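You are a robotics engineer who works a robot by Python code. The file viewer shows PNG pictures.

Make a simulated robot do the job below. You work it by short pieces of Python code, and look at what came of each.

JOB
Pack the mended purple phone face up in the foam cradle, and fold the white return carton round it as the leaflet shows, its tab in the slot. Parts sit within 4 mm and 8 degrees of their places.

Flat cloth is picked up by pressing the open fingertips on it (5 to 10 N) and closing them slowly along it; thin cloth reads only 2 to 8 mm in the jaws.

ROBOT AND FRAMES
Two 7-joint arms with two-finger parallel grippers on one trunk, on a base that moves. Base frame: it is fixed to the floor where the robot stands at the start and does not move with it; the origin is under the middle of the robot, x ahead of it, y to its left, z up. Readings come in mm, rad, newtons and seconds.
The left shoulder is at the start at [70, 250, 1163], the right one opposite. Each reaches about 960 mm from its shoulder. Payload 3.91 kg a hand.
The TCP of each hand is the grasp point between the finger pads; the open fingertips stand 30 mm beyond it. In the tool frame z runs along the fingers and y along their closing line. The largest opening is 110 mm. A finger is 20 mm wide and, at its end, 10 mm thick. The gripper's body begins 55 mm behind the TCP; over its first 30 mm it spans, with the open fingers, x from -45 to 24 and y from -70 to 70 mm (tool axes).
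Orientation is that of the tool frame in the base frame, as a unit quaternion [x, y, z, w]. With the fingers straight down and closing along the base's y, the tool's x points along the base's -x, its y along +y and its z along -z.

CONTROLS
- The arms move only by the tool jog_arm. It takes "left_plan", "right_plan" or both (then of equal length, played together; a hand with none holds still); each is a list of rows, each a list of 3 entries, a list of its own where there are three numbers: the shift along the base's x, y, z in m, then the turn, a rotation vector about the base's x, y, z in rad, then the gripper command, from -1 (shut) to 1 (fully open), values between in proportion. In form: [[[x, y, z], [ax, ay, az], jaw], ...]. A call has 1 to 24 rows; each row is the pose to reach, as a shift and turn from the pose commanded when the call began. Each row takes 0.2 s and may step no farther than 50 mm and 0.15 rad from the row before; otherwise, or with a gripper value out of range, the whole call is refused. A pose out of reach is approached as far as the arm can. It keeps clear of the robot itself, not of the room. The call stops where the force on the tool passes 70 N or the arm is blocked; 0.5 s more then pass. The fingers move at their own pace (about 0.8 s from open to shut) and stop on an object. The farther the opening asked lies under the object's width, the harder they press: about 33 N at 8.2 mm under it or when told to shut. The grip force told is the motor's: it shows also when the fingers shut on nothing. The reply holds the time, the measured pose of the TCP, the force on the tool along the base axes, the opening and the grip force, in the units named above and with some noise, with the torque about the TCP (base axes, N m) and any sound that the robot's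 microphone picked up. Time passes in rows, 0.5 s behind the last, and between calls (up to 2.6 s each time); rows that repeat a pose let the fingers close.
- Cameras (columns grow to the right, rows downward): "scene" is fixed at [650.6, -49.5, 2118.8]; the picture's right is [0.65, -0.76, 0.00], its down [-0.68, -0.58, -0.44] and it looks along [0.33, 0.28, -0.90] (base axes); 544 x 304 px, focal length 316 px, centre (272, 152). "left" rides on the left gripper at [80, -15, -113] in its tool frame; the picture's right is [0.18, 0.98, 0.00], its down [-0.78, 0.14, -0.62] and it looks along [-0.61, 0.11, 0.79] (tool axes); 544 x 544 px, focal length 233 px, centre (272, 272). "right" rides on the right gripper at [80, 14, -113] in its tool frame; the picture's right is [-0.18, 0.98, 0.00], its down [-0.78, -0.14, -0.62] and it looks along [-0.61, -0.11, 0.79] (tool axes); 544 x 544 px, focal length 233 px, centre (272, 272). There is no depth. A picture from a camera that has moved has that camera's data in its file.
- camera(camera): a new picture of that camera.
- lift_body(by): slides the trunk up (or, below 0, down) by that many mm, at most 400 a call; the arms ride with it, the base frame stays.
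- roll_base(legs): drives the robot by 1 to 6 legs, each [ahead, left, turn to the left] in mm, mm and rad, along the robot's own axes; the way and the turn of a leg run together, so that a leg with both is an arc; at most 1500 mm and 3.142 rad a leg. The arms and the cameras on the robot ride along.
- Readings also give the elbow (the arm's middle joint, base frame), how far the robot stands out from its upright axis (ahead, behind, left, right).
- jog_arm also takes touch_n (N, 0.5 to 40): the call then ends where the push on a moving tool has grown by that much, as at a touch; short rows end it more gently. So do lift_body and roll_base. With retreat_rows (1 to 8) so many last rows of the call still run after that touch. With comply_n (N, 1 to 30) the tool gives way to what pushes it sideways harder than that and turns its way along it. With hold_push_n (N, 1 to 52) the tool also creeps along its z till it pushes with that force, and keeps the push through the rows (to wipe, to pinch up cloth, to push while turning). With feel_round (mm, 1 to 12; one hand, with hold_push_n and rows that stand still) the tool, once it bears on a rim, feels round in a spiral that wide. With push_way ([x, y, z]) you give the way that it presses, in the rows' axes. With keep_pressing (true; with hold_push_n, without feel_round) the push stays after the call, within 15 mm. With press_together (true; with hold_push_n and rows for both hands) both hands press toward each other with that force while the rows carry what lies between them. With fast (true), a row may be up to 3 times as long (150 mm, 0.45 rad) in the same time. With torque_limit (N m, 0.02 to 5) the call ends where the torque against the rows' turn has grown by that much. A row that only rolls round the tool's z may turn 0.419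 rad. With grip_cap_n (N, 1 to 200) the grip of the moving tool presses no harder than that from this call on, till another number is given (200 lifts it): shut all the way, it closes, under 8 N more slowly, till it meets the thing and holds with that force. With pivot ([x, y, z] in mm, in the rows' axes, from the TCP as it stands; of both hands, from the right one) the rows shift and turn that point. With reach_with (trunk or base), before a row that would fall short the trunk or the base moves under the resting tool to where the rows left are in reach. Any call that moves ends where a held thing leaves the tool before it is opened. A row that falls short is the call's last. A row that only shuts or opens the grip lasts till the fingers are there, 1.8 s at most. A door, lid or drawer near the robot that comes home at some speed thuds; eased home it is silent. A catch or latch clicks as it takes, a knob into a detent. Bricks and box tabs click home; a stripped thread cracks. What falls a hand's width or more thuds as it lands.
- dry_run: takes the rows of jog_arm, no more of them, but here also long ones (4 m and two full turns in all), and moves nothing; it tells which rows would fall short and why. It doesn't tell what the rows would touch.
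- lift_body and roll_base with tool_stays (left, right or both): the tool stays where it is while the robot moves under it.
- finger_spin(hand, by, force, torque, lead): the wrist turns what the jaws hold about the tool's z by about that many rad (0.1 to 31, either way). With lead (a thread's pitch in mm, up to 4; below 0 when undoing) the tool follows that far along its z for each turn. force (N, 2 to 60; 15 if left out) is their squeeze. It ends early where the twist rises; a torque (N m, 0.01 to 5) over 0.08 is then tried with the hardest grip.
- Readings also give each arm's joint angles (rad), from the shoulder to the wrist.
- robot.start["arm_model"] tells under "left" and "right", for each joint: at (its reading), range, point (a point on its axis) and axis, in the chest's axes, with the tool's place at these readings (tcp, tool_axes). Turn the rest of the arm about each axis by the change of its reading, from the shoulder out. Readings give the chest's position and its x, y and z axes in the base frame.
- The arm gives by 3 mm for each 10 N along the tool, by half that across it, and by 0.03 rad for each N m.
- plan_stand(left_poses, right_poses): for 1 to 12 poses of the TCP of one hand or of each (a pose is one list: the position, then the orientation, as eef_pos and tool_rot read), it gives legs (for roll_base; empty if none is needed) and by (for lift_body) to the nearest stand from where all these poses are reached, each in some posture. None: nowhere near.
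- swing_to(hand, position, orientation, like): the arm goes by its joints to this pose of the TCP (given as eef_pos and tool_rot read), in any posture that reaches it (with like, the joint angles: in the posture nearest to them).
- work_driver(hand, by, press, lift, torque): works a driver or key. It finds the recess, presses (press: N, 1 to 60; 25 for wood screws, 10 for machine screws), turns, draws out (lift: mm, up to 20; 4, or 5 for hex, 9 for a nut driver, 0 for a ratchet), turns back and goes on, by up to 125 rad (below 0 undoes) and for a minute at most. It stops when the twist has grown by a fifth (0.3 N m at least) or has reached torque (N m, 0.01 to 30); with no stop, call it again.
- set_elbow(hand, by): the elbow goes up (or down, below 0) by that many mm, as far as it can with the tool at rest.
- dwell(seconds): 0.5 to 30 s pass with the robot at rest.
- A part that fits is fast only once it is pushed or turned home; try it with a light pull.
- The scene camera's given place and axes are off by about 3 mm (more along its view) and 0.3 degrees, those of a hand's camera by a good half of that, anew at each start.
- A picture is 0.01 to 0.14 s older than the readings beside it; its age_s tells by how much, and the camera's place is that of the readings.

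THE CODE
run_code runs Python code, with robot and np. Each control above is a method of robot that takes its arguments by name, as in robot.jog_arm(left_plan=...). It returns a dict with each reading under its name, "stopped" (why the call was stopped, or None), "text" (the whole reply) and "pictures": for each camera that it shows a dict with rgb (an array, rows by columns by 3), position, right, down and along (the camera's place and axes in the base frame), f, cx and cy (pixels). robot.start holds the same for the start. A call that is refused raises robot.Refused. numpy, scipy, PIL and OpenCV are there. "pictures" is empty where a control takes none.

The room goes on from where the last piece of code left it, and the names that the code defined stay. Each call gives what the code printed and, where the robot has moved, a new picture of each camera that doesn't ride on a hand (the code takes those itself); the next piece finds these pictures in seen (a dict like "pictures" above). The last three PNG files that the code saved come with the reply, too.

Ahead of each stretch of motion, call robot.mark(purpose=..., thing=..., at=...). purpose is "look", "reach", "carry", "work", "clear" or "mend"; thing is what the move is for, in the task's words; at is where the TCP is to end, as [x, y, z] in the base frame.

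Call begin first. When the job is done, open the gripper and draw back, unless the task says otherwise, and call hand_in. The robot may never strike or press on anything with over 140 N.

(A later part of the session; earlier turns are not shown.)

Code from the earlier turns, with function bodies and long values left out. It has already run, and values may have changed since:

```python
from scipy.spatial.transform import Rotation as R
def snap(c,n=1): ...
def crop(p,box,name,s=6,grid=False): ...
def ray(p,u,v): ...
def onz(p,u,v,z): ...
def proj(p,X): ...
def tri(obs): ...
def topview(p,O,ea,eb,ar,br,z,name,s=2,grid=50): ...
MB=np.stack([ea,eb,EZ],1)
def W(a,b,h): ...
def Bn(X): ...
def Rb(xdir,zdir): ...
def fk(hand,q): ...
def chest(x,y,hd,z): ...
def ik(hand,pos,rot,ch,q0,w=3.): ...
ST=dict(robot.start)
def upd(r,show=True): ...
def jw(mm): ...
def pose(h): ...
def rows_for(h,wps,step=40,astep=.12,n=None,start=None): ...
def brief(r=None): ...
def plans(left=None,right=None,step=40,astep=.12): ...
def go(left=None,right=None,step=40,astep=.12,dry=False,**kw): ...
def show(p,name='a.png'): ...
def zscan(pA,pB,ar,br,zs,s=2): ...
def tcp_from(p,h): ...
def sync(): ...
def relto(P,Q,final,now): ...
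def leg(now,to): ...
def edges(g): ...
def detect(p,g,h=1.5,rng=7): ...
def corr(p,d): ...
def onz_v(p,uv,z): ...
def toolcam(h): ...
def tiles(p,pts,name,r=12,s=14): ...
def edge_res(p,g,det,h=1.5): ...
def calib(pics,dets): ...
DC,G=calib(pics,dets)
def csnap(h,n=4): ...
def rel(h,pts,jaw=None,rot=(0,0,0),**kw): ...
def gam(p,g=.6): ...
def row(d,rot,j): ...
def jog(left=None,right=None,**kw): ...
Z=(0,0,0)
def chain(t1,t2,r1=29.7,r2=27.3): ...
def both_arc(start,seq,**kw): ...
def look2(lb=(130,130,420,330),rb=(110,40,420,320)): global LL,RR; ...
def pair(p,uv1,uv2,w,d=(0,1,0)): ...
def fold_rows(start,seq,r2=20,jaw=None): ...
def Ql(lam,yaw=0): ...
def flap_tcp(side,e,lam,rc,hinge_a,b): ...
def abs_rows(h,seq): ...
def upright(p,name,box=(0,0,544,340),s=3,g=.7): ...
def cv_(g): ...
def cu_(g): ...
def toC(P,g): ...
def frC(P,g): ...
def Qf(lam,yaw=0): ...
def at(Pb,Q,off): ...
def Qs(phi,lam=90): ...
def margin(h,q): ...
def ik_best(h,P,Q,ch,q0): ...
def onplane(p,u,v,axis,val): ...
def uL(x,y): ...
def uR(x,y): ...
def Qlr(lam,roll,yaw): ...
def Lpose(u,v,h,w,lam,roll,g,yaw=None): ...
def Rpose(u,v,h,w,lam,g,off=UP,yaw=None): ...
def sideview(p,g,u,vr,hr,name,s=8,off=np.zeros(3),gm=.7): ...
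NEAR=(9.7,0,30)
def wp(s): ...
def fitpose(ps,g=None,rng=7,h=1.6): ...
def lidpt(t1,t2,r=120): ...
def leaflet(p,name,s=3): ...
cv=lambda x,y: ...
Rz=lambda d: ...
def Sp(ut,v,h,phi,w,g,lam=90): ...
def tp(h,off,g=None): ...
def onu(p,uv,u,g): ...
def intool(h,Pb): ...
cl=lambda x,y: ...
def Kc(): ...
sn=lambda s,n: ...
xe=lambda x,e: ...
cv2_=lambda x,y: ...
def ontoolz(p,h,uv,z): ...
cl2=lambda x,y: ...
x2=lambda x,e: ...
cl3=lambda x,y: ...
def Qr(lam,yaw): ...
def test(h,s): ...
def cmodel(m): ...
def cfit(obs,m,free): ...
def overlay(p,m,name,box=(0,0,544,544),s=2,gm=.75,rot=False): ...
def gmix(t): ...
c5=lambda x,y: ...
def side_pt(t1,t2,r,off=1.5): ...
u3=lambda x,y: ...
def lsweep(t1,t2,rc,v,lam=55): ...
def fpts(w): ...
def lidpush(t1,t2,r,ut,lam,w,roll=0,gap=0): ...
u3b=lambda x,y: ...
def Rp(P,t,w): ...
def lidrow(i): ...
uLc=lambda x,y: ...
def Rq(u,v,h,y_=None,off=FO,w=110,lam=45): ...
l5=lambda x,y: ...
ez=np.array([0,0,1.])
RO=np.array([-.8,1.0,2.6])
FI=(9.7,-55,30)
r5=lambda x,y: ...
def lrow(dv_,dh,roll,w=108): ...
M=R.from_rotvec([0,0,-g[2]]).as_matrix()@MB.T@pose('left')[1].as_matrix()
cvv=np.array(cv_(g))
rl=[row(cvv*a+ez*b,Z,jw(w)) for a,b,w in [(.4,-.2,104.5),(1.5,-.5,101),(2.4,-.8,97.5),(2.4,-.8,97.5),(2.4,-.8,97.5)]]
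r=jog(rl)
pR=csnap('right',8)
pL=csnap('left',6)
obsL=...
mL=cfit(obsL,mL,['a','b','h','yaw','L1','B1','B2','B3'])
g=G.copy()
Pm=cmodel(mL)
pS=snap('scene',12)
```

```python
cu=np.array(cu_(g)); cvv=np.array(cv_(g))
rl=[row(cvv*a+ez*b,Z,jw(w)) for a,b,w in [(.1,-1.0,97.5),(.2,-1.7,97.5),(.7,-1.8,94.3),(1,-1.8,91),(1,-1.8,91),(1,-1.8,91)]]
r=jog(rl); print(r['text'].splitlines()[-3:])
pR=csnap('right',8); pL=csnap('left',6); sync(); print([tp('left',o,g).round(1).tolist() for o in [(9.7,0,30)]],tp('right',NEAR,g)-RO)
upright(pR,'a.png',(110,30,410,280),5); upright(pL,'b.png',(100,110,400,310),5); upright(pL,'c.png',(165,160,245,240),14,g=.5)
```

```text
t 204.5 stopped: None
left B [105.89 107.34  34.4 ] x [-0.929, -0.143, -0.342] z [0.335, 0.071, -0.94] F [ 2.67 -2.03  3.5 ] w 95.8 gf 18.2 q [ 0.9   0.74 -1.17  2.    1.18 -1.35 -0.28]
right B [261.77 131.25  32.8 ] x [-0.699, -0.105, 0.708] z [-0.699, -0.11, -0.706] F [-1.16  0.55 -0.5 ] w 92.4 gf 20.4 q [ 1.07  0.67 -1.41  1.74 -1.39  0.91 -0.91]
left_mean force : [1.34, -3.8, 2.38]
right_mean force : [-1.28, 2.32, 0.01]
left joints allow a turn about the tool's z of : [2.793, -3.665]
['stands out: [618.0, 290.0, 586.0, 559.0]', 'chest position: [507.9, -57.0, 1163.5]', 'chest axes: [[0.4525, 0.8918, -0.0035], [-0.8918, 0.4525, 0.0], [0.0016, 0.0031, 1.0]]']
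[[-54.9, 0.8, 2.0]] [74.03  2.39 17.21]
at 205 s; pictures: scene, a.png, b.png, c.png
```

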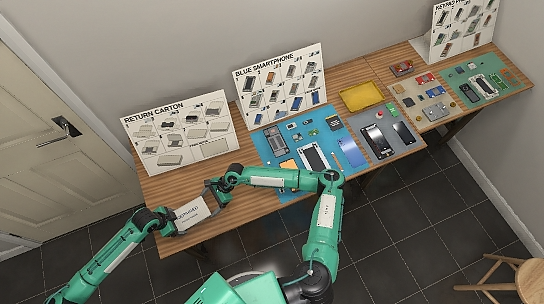

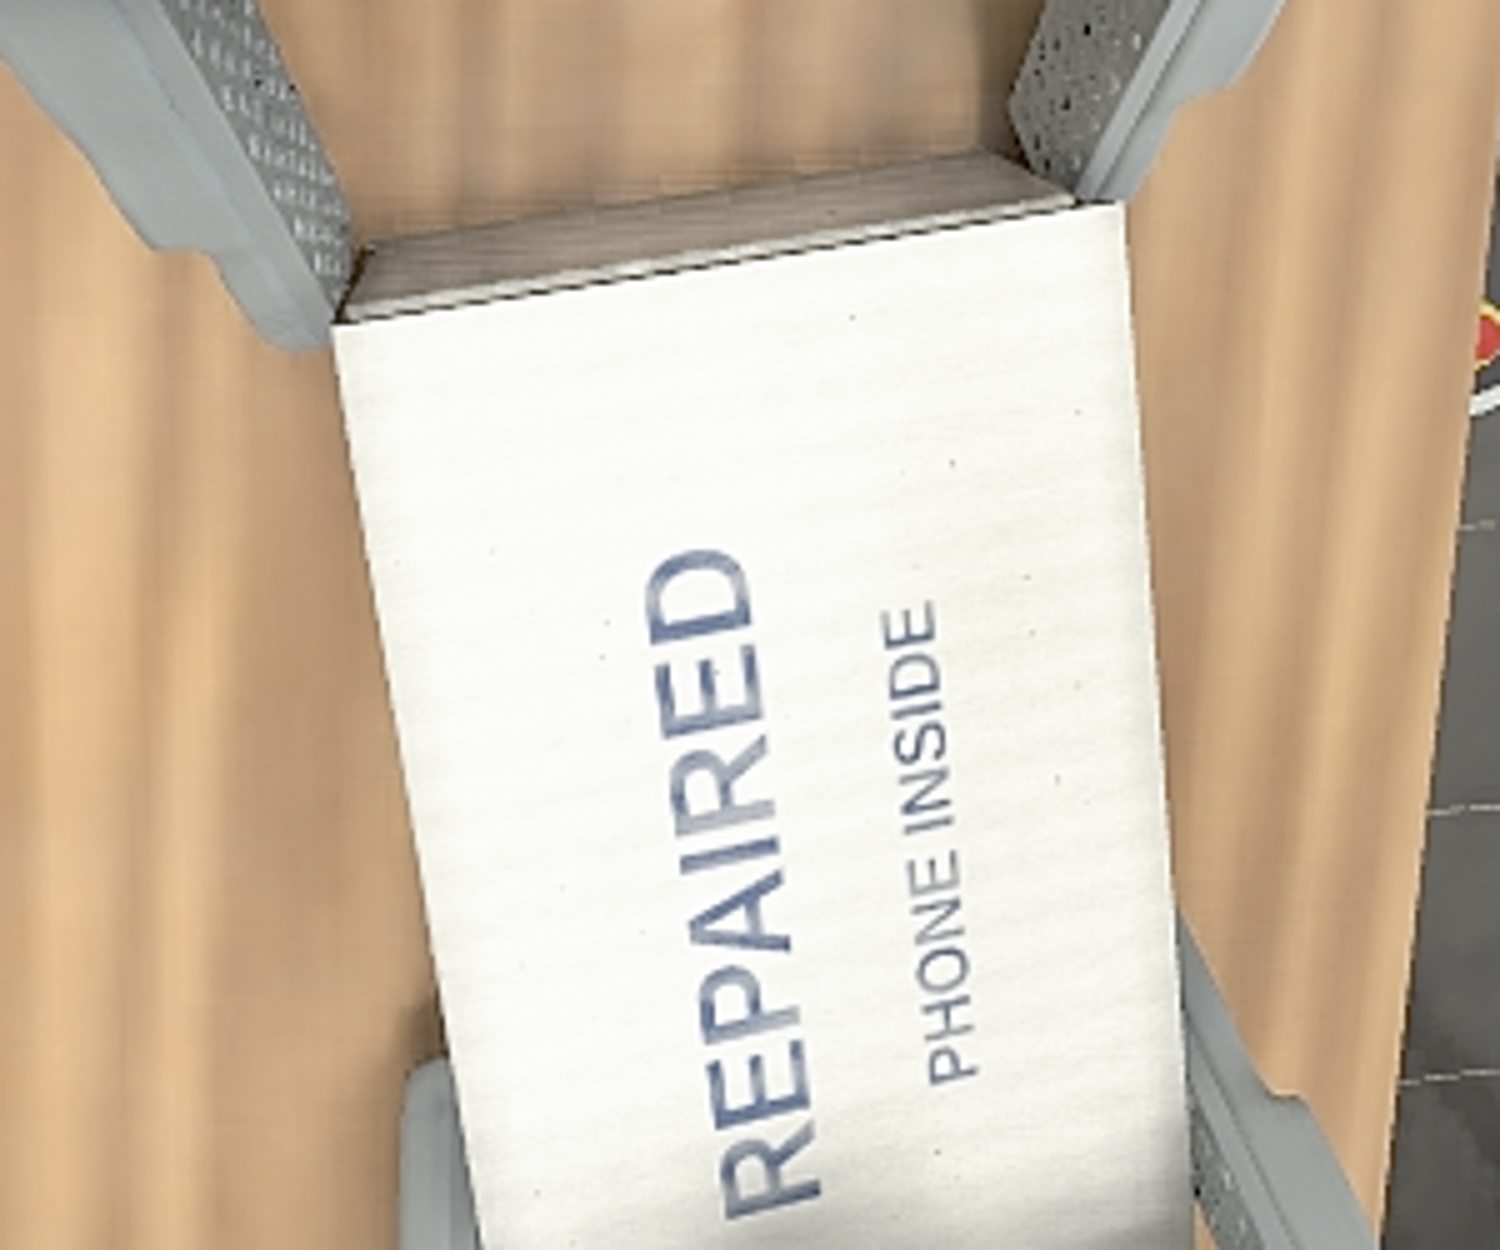

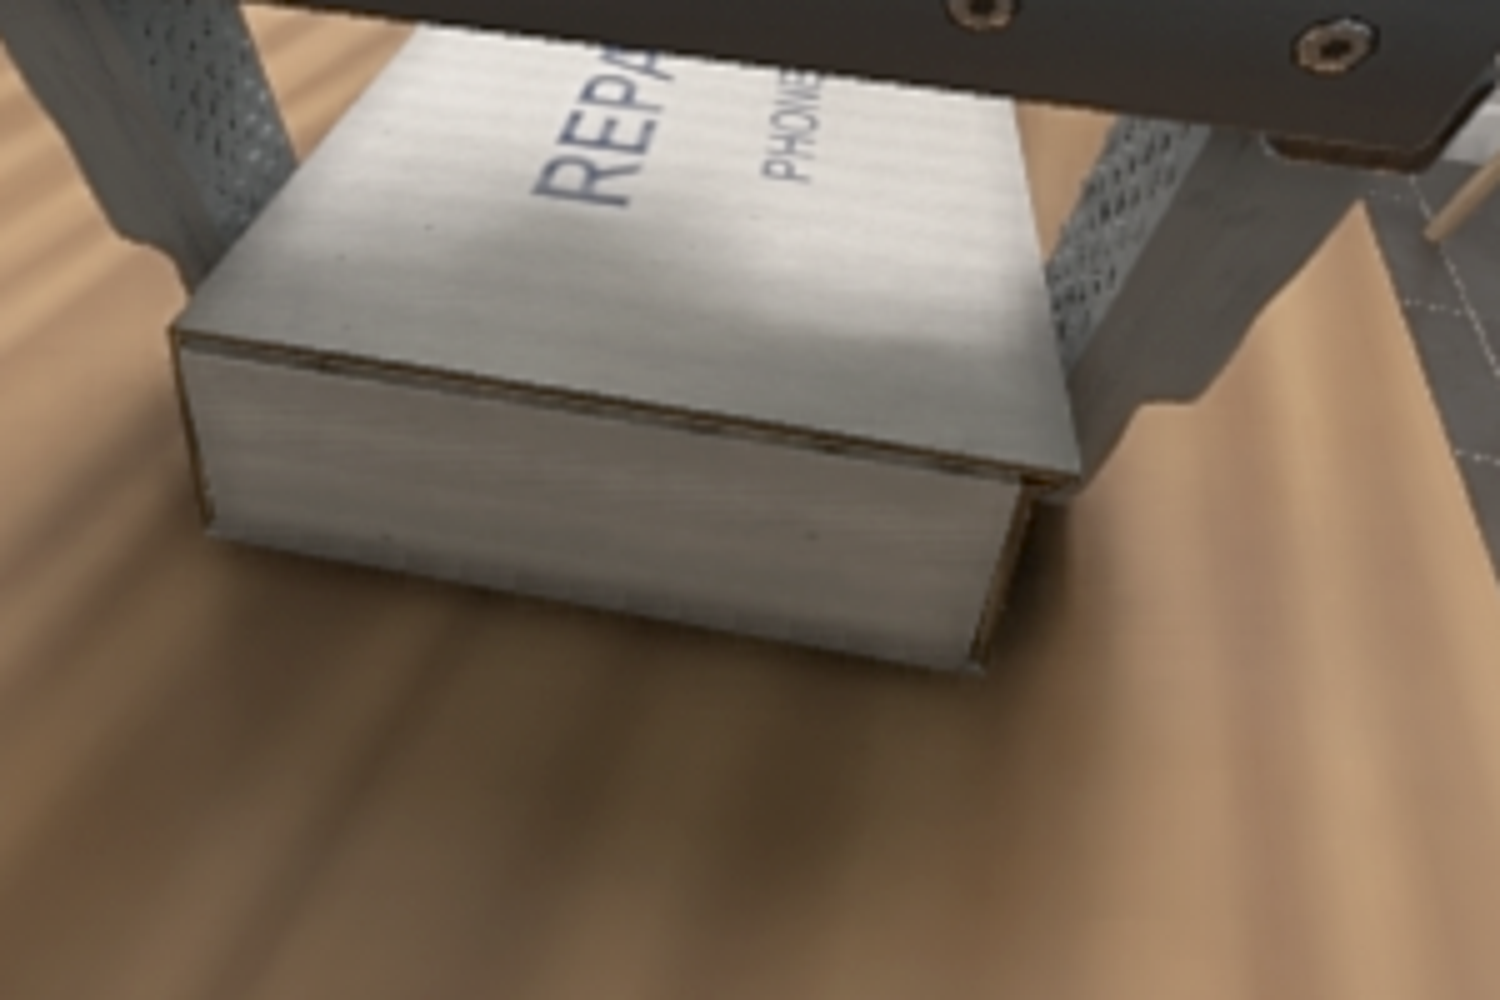

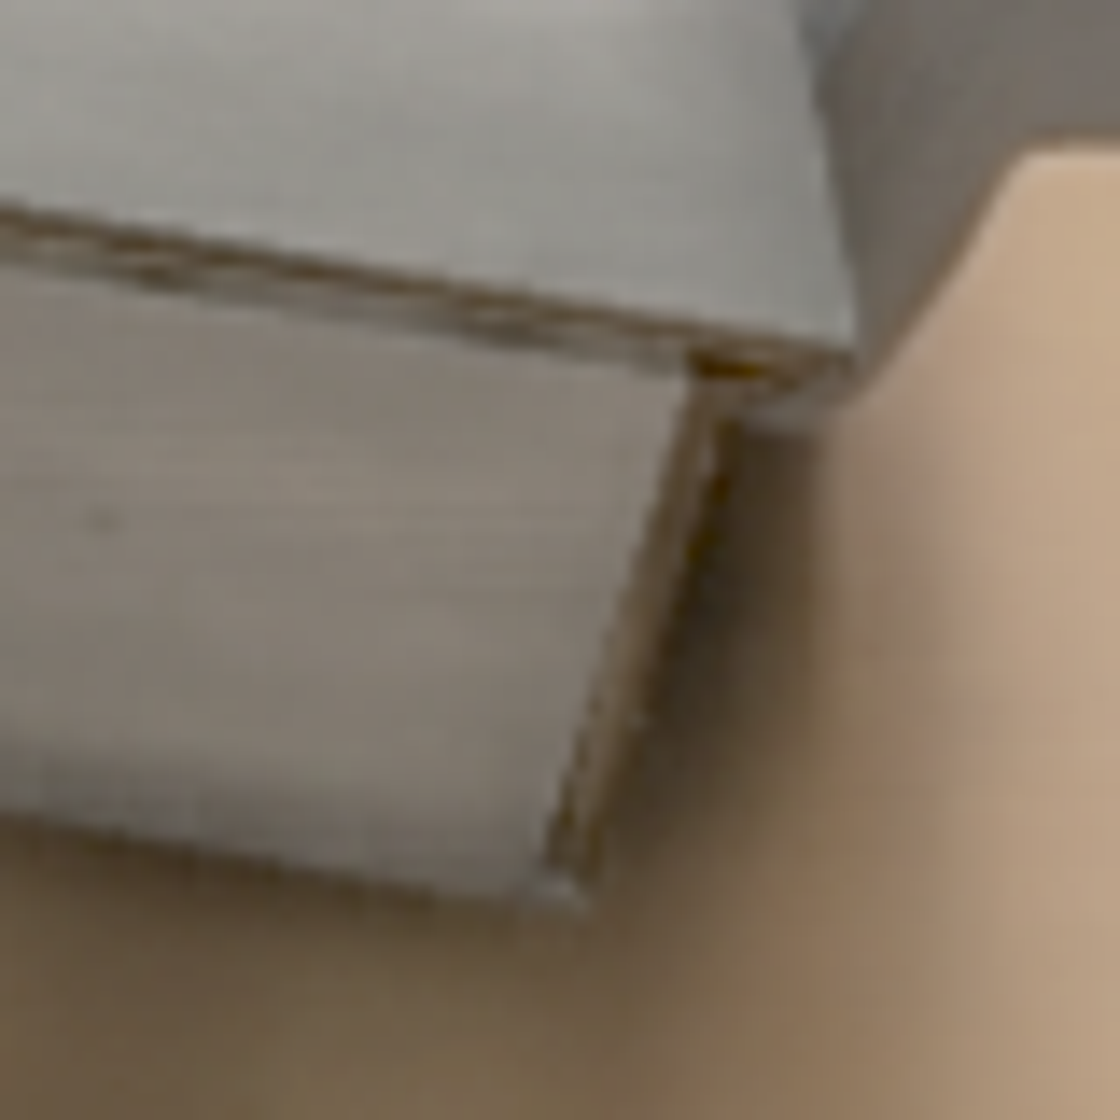

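```python
print(r['text']); print([k for k in ST if k not in r])
obsL=[(pL,'Lhb',l5(218,530)),(pL,'Lhf',l5(965,672)),(pL,'Lcb',l5(180,344)),(pL,'Lcf',l5(1021,484)),(pL,'LFh',l5(979,672)),(pL,'LBh',l5(208,528)),(pL,'Llid',l5(1078,477)),(pL,'Lflap',l5(1020,512)),(pL,'LBc',l5(173,331))]
mL=cfit(obsL,mL,['a','b','h','yaw','L1','B1','B2','B3'])
for k in ST:
    if k not in r: print(k,str(ST[k])[:200])
```

```text
time_s: 204.5
left_eef_pos: [632.2, 444.4, 834.4]
left_tool_rot: [0.147, 0.974, -0.017, 0.173]
left_wrist_force: [1.5, -3.0, 3.5]
left_mean force: [1.34, -3.8, 2.38]
left_torque: [0.18, -0.05, -0.02]
left_grip_width: 95.8
left_gripper_force: 18.2
left_joint angles: [0.904, 0.742, -1.171, 1.998, 1.178, -1.347, -0.276]
left_elbow: [199.5, 448.5, 979.1]
right_eef_pos: [782.7, 397.3, 832.8]
right_tool_rot: [0.14, 0.913, 0.056, -0.379]
right_wrist_force: [-0.8, 1.0, -0.5]
right_mean force: [-1.28, 2.32, 0.01]
right_torque: [-0.2, 0.08, -0.21]
right_grip_width: 92.4
right_gripper_force: 20.4
right_joint angles: [1.066, 0.668, -1.408, 1.742, -1.388, 0.913, -0.913]
right_elbow: [1100.4, 37.4, 1010.7]
left joints allow a turn about the tool's z of: [2.793, -3.665]
trunk travel left (down, up): [-599.0, 341.0]
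robot x, y, heading: [506.2, -66.3, 1.104]
stands out: [618.0, 290.0, 586.0, 559.0]
chest position: [507.9, -57.0, 1163.5]
chest axes: [[0.4525, 0.8918, -0.0035], [-0.8918, 0.4525, 0.0], [0.0016, 0.0031, 1.0]]
['arm_model', 'a touch in row 7; it went on from row 10', 'stopped in row 3 (left hand)', 'stopped in row 11 (left hand)', "right joints allow a turn about the tool's z of", 'stopped in row 7 (right hand)', 'stopped in row 7 (left hand)', 'stopped in row 15 (left hand)', 'left_still pressing with', 'right_still pressing with', 'stopped in row 2 (left hand)', 'stopped in row 13 (right hand)']
{'a': 161.6, 'b': 115.5, 'h': -0.9, 'yaw': 8.1, 'L1': 89.0, 'B1': 90.7, 'B2': 89.6, 'B3': 89.1} res [-0.7, -0.5, 0.4, 0.2, 0.3, -0.0, -0.2, 0.2, 0.8, -0.2, -0.7, -0.5, -0.5, -0.3, -0.0, 0.2, 0.6, 0.8]
arm_model {'left': {'at': [1.21353, 1.30586, -0.77824, 2.02947, 1.68843, -2.00992, 0.71262], 'range': [[-1.15192, 2.96706], [-0.40143, 2.56563], [-2.56563, 2.56563], [0.03491, 2.51327], [-2.86234, 2.86234], [-2
a touch in row 7; it went on from row 10 
stopped in row 3 (left hand) the held thing left the tool; the commanded pose is now the measured one
stopped in row 11 (left hand) the force on the tool changed by as much as was asked; the commanded pose now lies on the row's line, as far along as the tool got
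right joints allow a turn about the tool's z of [5.061, -2.094]
stopped in row 7 (right hand) the force on the tool changed by as much as was asked; the commanded pose now lies on the row's line, as far along as the tool got
stopped in row 7 (left hand) the force on the tool changed by as much as was asked; the commanded pose now lies on the row's line, as far along as the tool got
stopped in row 15 (left hand) the force on the tool changed by as much as was asked; the commanded pose now lies on the row's line, as far along as the tool got
left_still pressing with 10
right_still pressing with 3
stopped in row 2 (left hand) the held thing left the tool; the commanded pose is now the measured one
stopped in row 13 (right hand) the held thing left the tool; the commanded pose is now the measured one
at 205 s; pictures: none, as the robot has not moved
```

```python
g=G.copy(); g[:3]=[161.6,115.3,np.radians(8.3)]; yw=8.3; cu=np.array(cu_(g)); cvv=np.array(cv_(g))
N1=tp('right',NEAR,g); print(N1-RO); RO=np.array([-.8,0,2.6])+cvv*N1[1]
def Rr(u,v,h,roll,w): Q=Qlr(-45,roll,yw); return at(frC((u,v,h),g)+RO,Q,FI),Q,jw(w)
seqR=[Rr(70,-56.5,17.5,1,108),Rr(56,-56.3,17.8,3,108),Rr(38,-56,18,5.5,108),Rr(20,-55.6,18,7.5,108),Rr(9,-55.4,18,8,108),Rr(6,-55.4,18,8,104),Rr(6,-55.4,18,8,100),Rr(6,-55.4,18,8,96),Rr(6,-55.4,18,8,91),Rr(6,-55.4,18,8,91),Rr(6,-55.4,18,8,91),Rr(6,-55.4,18,8,91)]
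rr=[row(Z,Z,jw(108))]+abs_rows('right',seqR)
t=robot.dry_run(right_plan=rr)['text']; print(t)
if t.startswith('every'):
    robot.mark(purpose='work',thing="carton's tab",at=W(*seqR[-1][0]).tolist())
    r=jog(None,rr); print(r['text'].splitlines()[:2],r['text'].splitlines()[-2:])
    pR=csnap('right',8); pL=csnap('left',6); sync(); print(tp('left',NEAR,g),tp('right',(9.7,-ST['right_grip_width']/2-.5,30),g)-RO)
    upright(pR,'a.png',(110,80,410,310),5); upright(pL,'b.png',(100,110,400,310),5); upright(pL,'c.png',(165,160,245,240),14,g=.5)
```

```text
[74.41  1.03 17.21]
every row is in reach
t 207.8 stopped: None
left B [104.23 106.41  34.1 ] x [-0.929, -0.138, -0.343] z [0.337, 0.064, -0.939] F [-0.18  0.36  3.  ] w 95.7 gf 18.2 q [ 0.9   0.74 -1.17  2.    1.18 -1.35 -0.28]
right B [193.59 117.22  40.6 ] x [-0.683, -0.205, 0.701] z [-0.716, -0.003, -0.698] F [-1.02  0.95  0.5 ] w 96.5 gf 19.7 q [ 1.08  0.57 -1.45  1.81 -1.65  0.79 -0.72]
left_mean force : [0.98, -0.54, 2.63]
right_mean force : [0.08, 0.37, 0.38]
right joints allow a turn about the tool's z of : [3.665, -2.269]
heard : click, click
['time_s: 207.8', 'left_eef_pos: [630.3, 444.3, 834.1]'] ['chest axes: [[0.4524, 0.8918, -0.0036], [-0.8918, 0.4524, -0.0003], [0.0014, 0.0034, 1.0]]', 'heard: click, click']
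[-56.79  -1.3    2.27] [  6.75 -50.46  18.37]
at 208 s; pictures: scene, a.png, b.png, c.png
```

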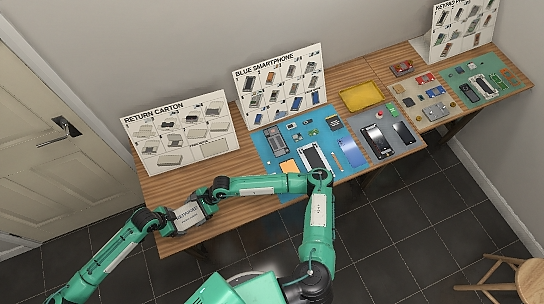

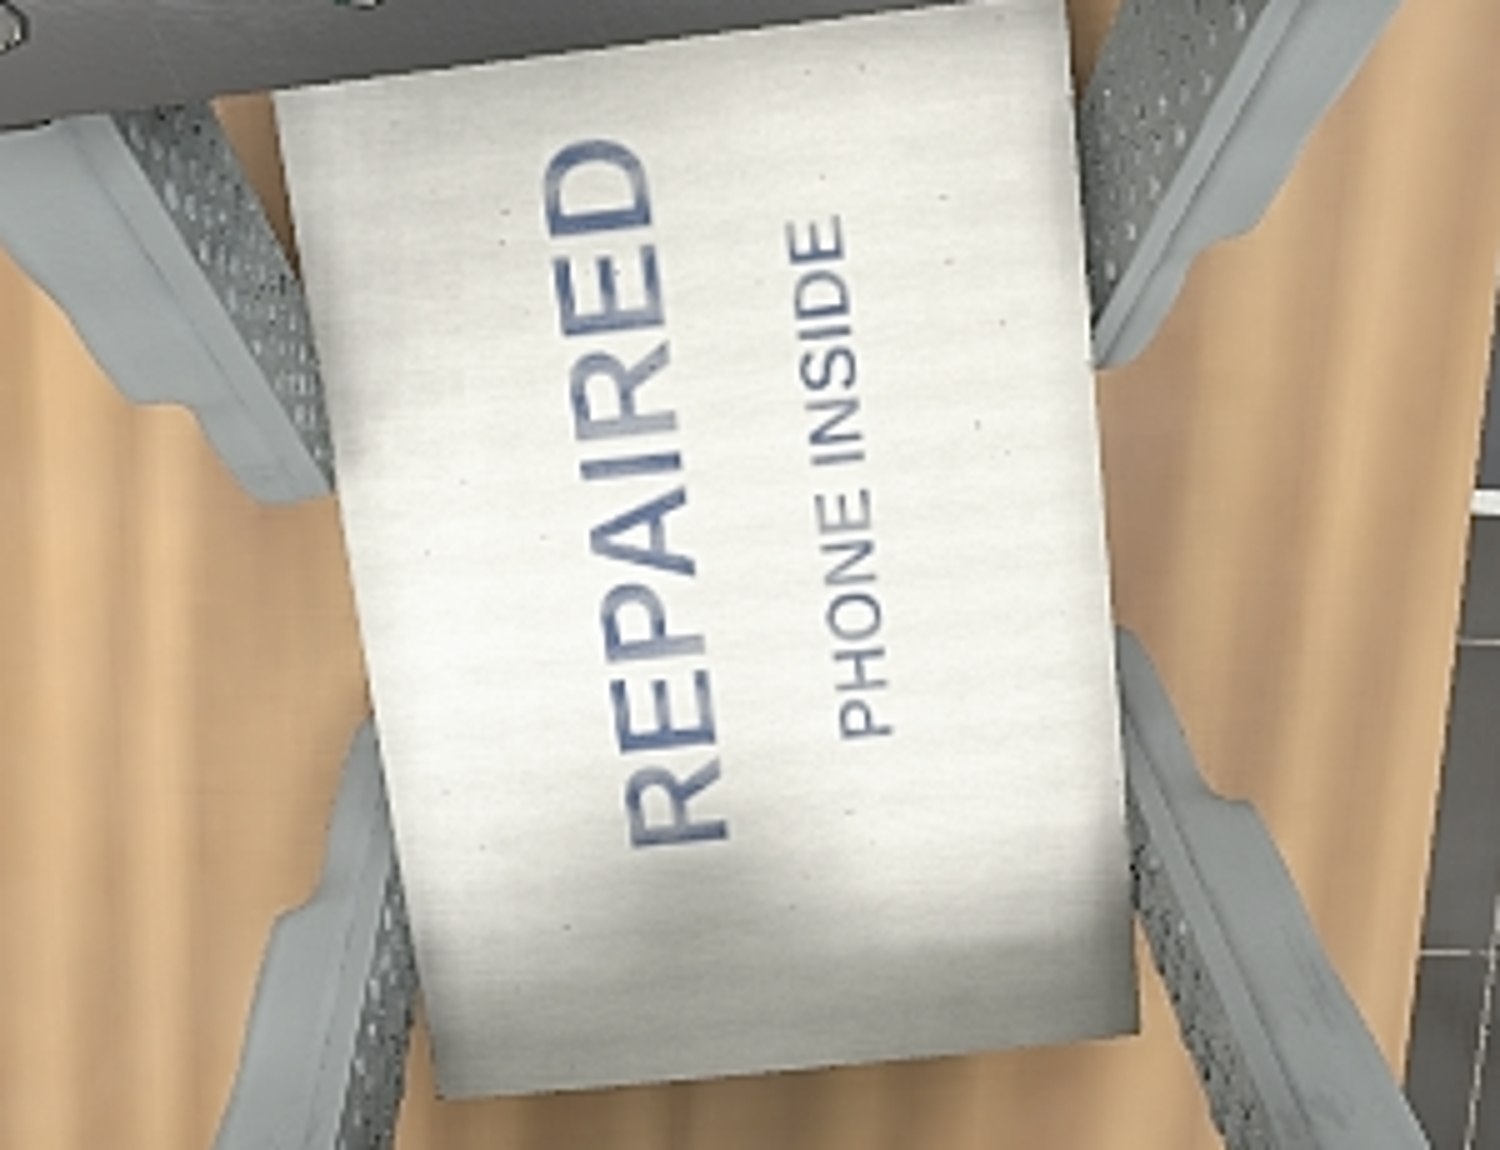

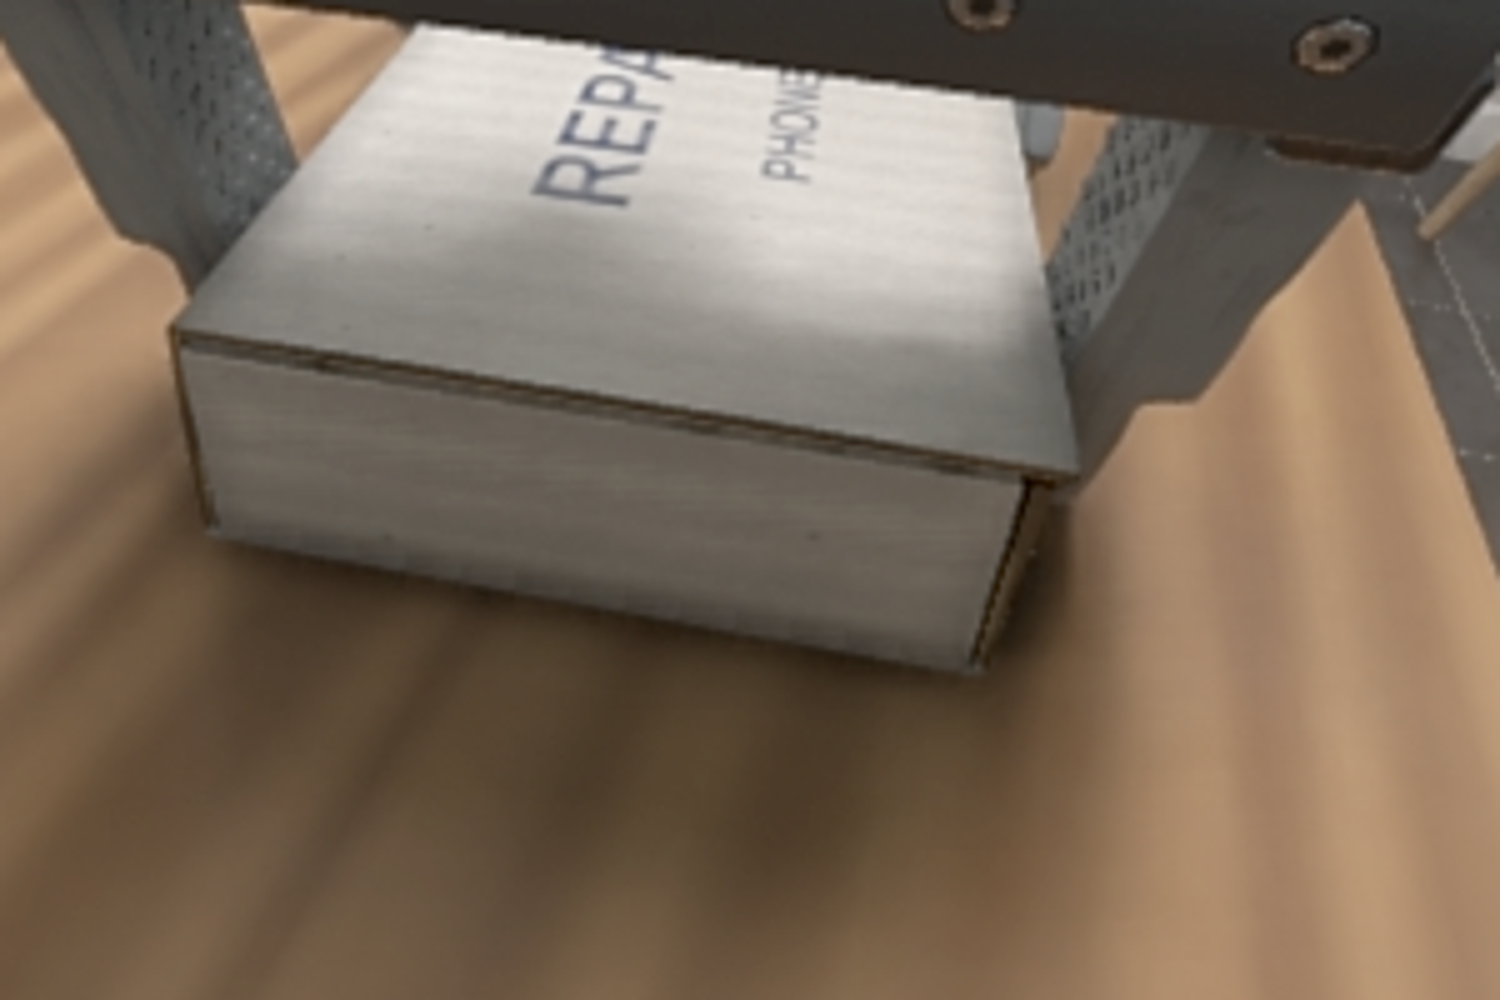

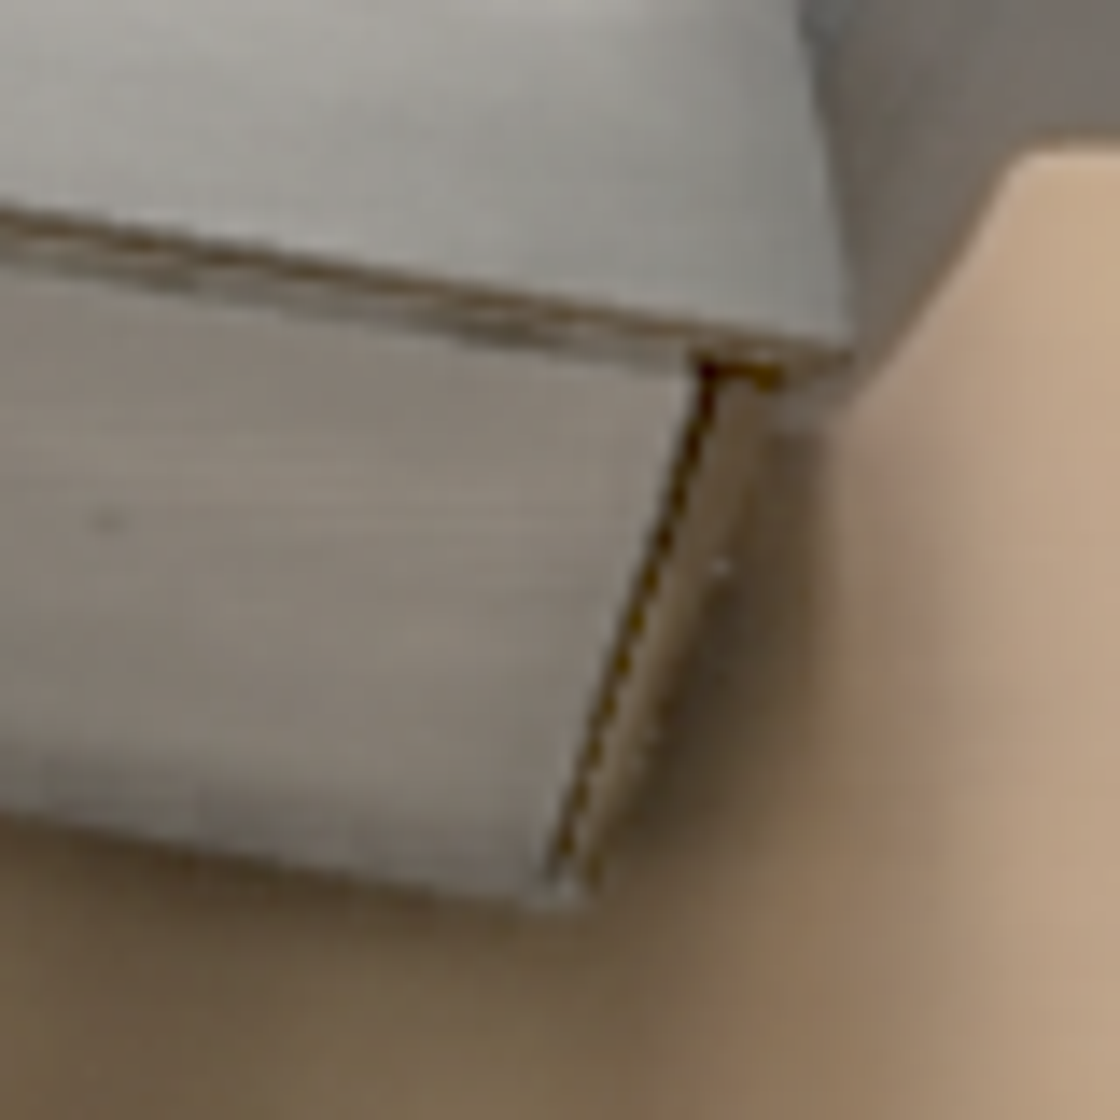

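```python
obsL=[(pL,'Lhb',l5(219,530)),(pL,'Lhf',l5(965,672)),(pL,'Lcb',l5(180,344)),(pL,'Lcf',l5(1022,484)),(pL,'LFh',l5(979,672)),(pL,'LBh',l5(209,528)),(pL,'Llid',l5(1077,477)),(pL,'LBc',l5(173,331)),(pL,'LFt',l5(1042,487))]
mL=cfit(obsL,mL,['a','b','h','yaw','L1','B1','B2','F'])
g=G.copy(); g[:3]=[mL['a'],mL['b'],np.radians(8.3)]; gnow=g.copy()
P0,Q0=pose('left'); Tc=toC(Bn(P0),g)
def Lc(t,dh): q=gmix(t); return frC(Tc+[0,0,dh],q),Rz(np.degrees(q[2]-g[2]))*Q0,jw(91)
def Rr(u,v,h,roll,w,t=0): q=gmix(t); Q=Qlr(-45,roll,np.degrees(q[2])); return at(frC((u,v,h),q)+RO,Q,FI),Q,jw(w)
F0=tp('right',FI,g)-RO; print(F0)
seqR=[Rr(18,F0[1],20,8,108),Rr(45,F0[1],23,6,108),Rr(75,F0[1],26,4,108),Rr(98,F0[1],28,2,108)]+[Rr(106,F0[1],28,0,108,t) for t in (.1,.3,.55,.78,.93,1)]
seqL=[Lc(0,0),Lc(0,0),Lc(0,0),Lc(0,.6)]+[Lc(t,1) for t in (.1,.3,.55,.78,.93,1)]
rr=[row(Z,Z,jw(108))]+abs_rows('right',seqR); rl=[row(Z,Z,jw(91))]+abs_rows('left',seqL)
t=robot.dry_run(left_plan=rl,right_plan=rr)['text']; print(t)
if t.startswith('every'):
    robot.mark(purpose='carry',thing='return carton',at=W(*seqL[-1][0]).tolist())
    r=jog(rl,rr)
    pR=csnap('right',8); pL=csnap('left',6); sync()
    upright(pR,'a.png',(110,20,410,250),5); upright(pL,'b.png',(100,110,400,310),5)
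```

```text
{'a': 159.5, 'b': 114.3, 'h': -0.6, 'yaw': 7.8, 'L1': 89.2, 'B1': 90.4, 'B2': 89.7, 'F': 88.7} res [-0.6, -0.4, 0.4, 0.2, 0.1, -0.1, -0.0, 0.1, 0.8, -0.3, -0.6, -0.5, -0.6, -0.2, 0.7, 0.8, -0.1, 0.3]
[  8.97 -55.99  17.47]
every row is in reach
t 210.6 stopped: None
left B [115.98 104.26  35.1 ] x [-0.939, -0.012, -0.342] z [0.342, 0.017, -0.939] F [-0.49  0.09  0.3 ] w 95.7 gf 18.2 q [ 0.92  0.72 -1.19  1.98  1.23 -1.36 -0.41]
right B [301.67 104.13  43.6 ] x [-0.706, -0.0, 0.708] z [-0.708, 0.003, -0.706] F [ 0.93 -0.54 -0.3 ] w 108.5 gf 0.0 q [ 1.05  0.83 -1.42  1.93 -1.5   0.81 -0.71]
left joints allow a turn about the tool's z of : [2.618, -3.84]
right joints allow a turn about the tool's z of : [3.665, -2.269]
at 211 s; pictures: scene, a.png, b.png
```

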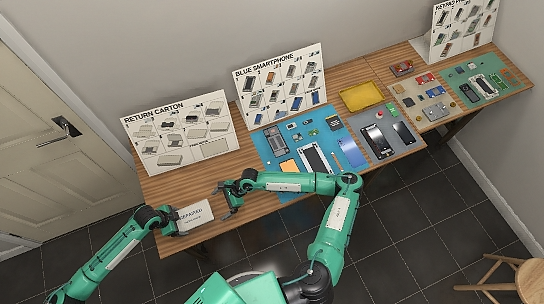

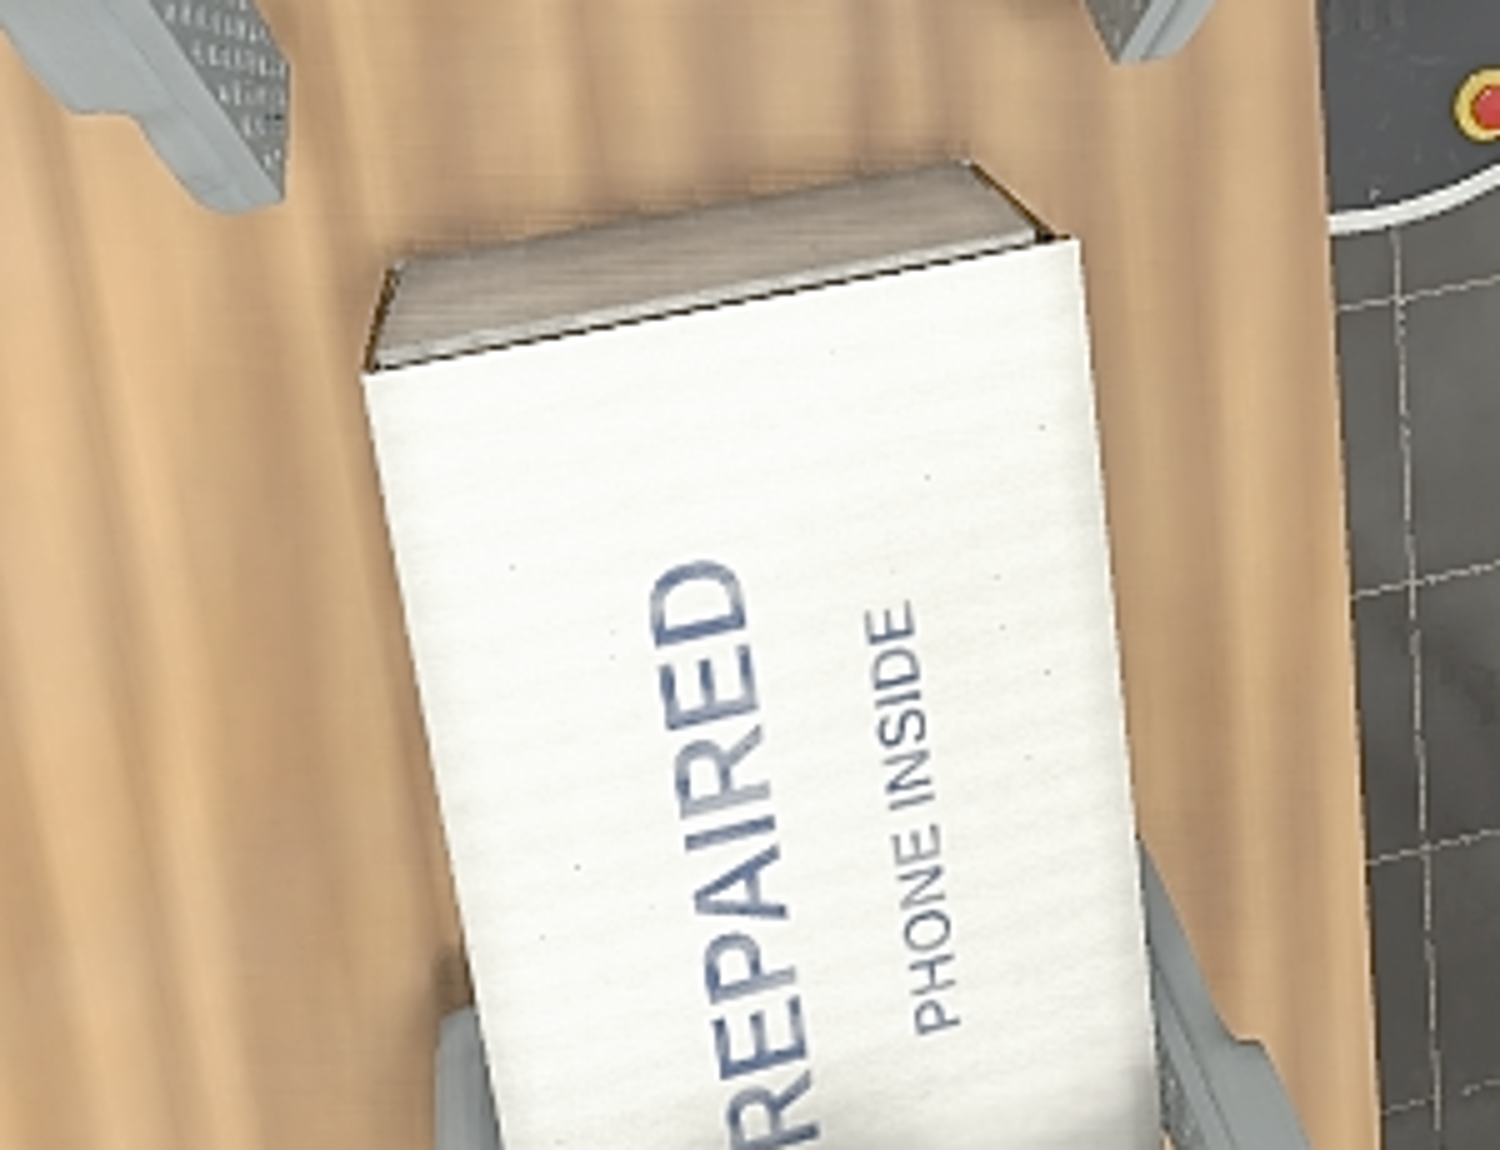

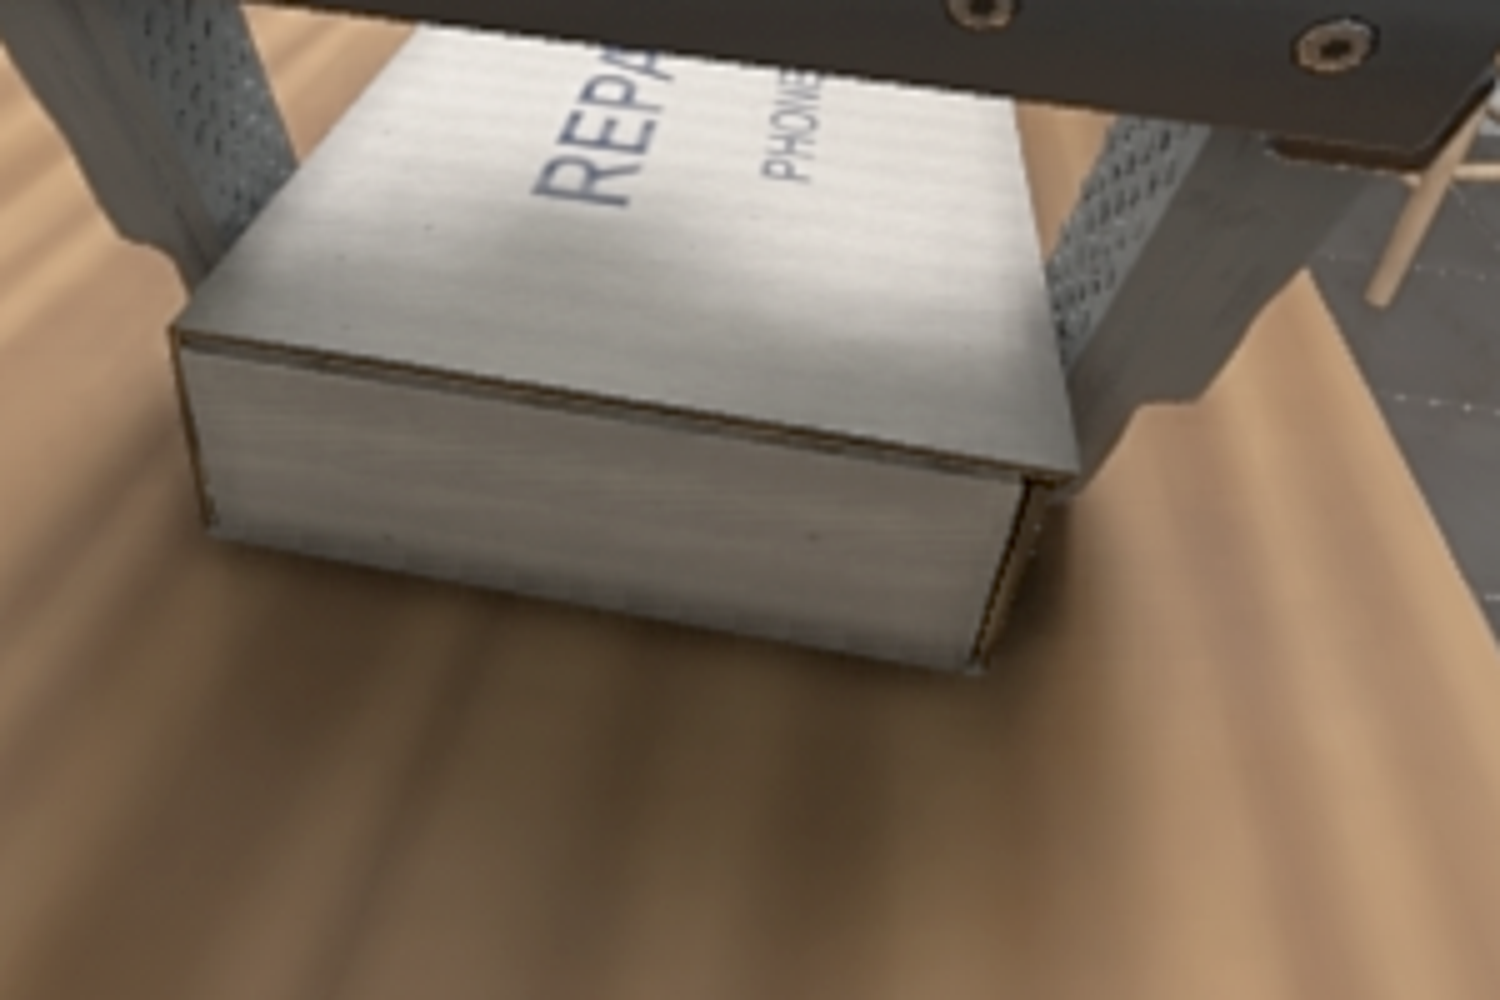

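```python
r5=lambda x,y:(410-x/5,250-y/5)
obsR=[(pR,'Rcf',r5(1035,232)),(pR,'Rcb',r5(380,358)),(pR,'RBc',r5(364,375)),(pR,'Rlid',r5(1078,240)),(pR,'RBh',r5(390,270)),(pR,'Rhb',r5(402,267)),(pR,'Rhf',r5(960,162))]
mR=cfit(obsR,dict(mL,R1=87),['a','b','h','yaw','R1'])
robot.mark(purpose='clear',thing='return carton',at=pose('left')[0].tolist())
r=jog([row(Z,Z,jw(w)) for w in (97,101,105,105,105)])
pR=csnap('right',8); pL=csnap('left',6); sync()
upright(pR,'a.png',(110,20,410,250),5); upright(pL,'b.png',(100,110,400,310),5); upright(pL,'c.png',(165,160,245,240),14,g=.5)
```

```text
{'a': 171.7, 'b': 105.8, 'h': 3.2, 'yaw': 0.5, 'R1': 87.7} res [-0.1, -0.0, 1.2, -0.2, -0.2, -0.4, 0.0, 0.3, -0.9, 0.5, -0.3, 0.2, 0.2, -0.4]
t 212.2 stopped: None
left B [114.59 104.14  33.1 ] x [-0.94, -0.008, -0.342] z [0.342, 0.017, -0.94] F [-0.89  0.01  0.2 ] w 105.0 gf 0.0 q [ 0.92  0.72 -1.18  1.97  1.23 -1.36 -0.42]
right B [301.67 104.13  43.6 ] x [-0.706, -0.0, 0.708] z [-0.708, 0.003, -0.706] F [-0.   -0.22  0.1 ] w 108.5 gf 0.0 q [ 1.05  0.83 -1.42  1.93 -1.5   0.81 -0.71]
left_mean force : [0.11, 0.02, -0.2]
right_mean force : [-0.19, 0.04, -0.04]
left joints allow a turn about the tool's z of : [2.618, -3.84]
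at 212 s; pictures: scene, a.png, b.png, c.png
```

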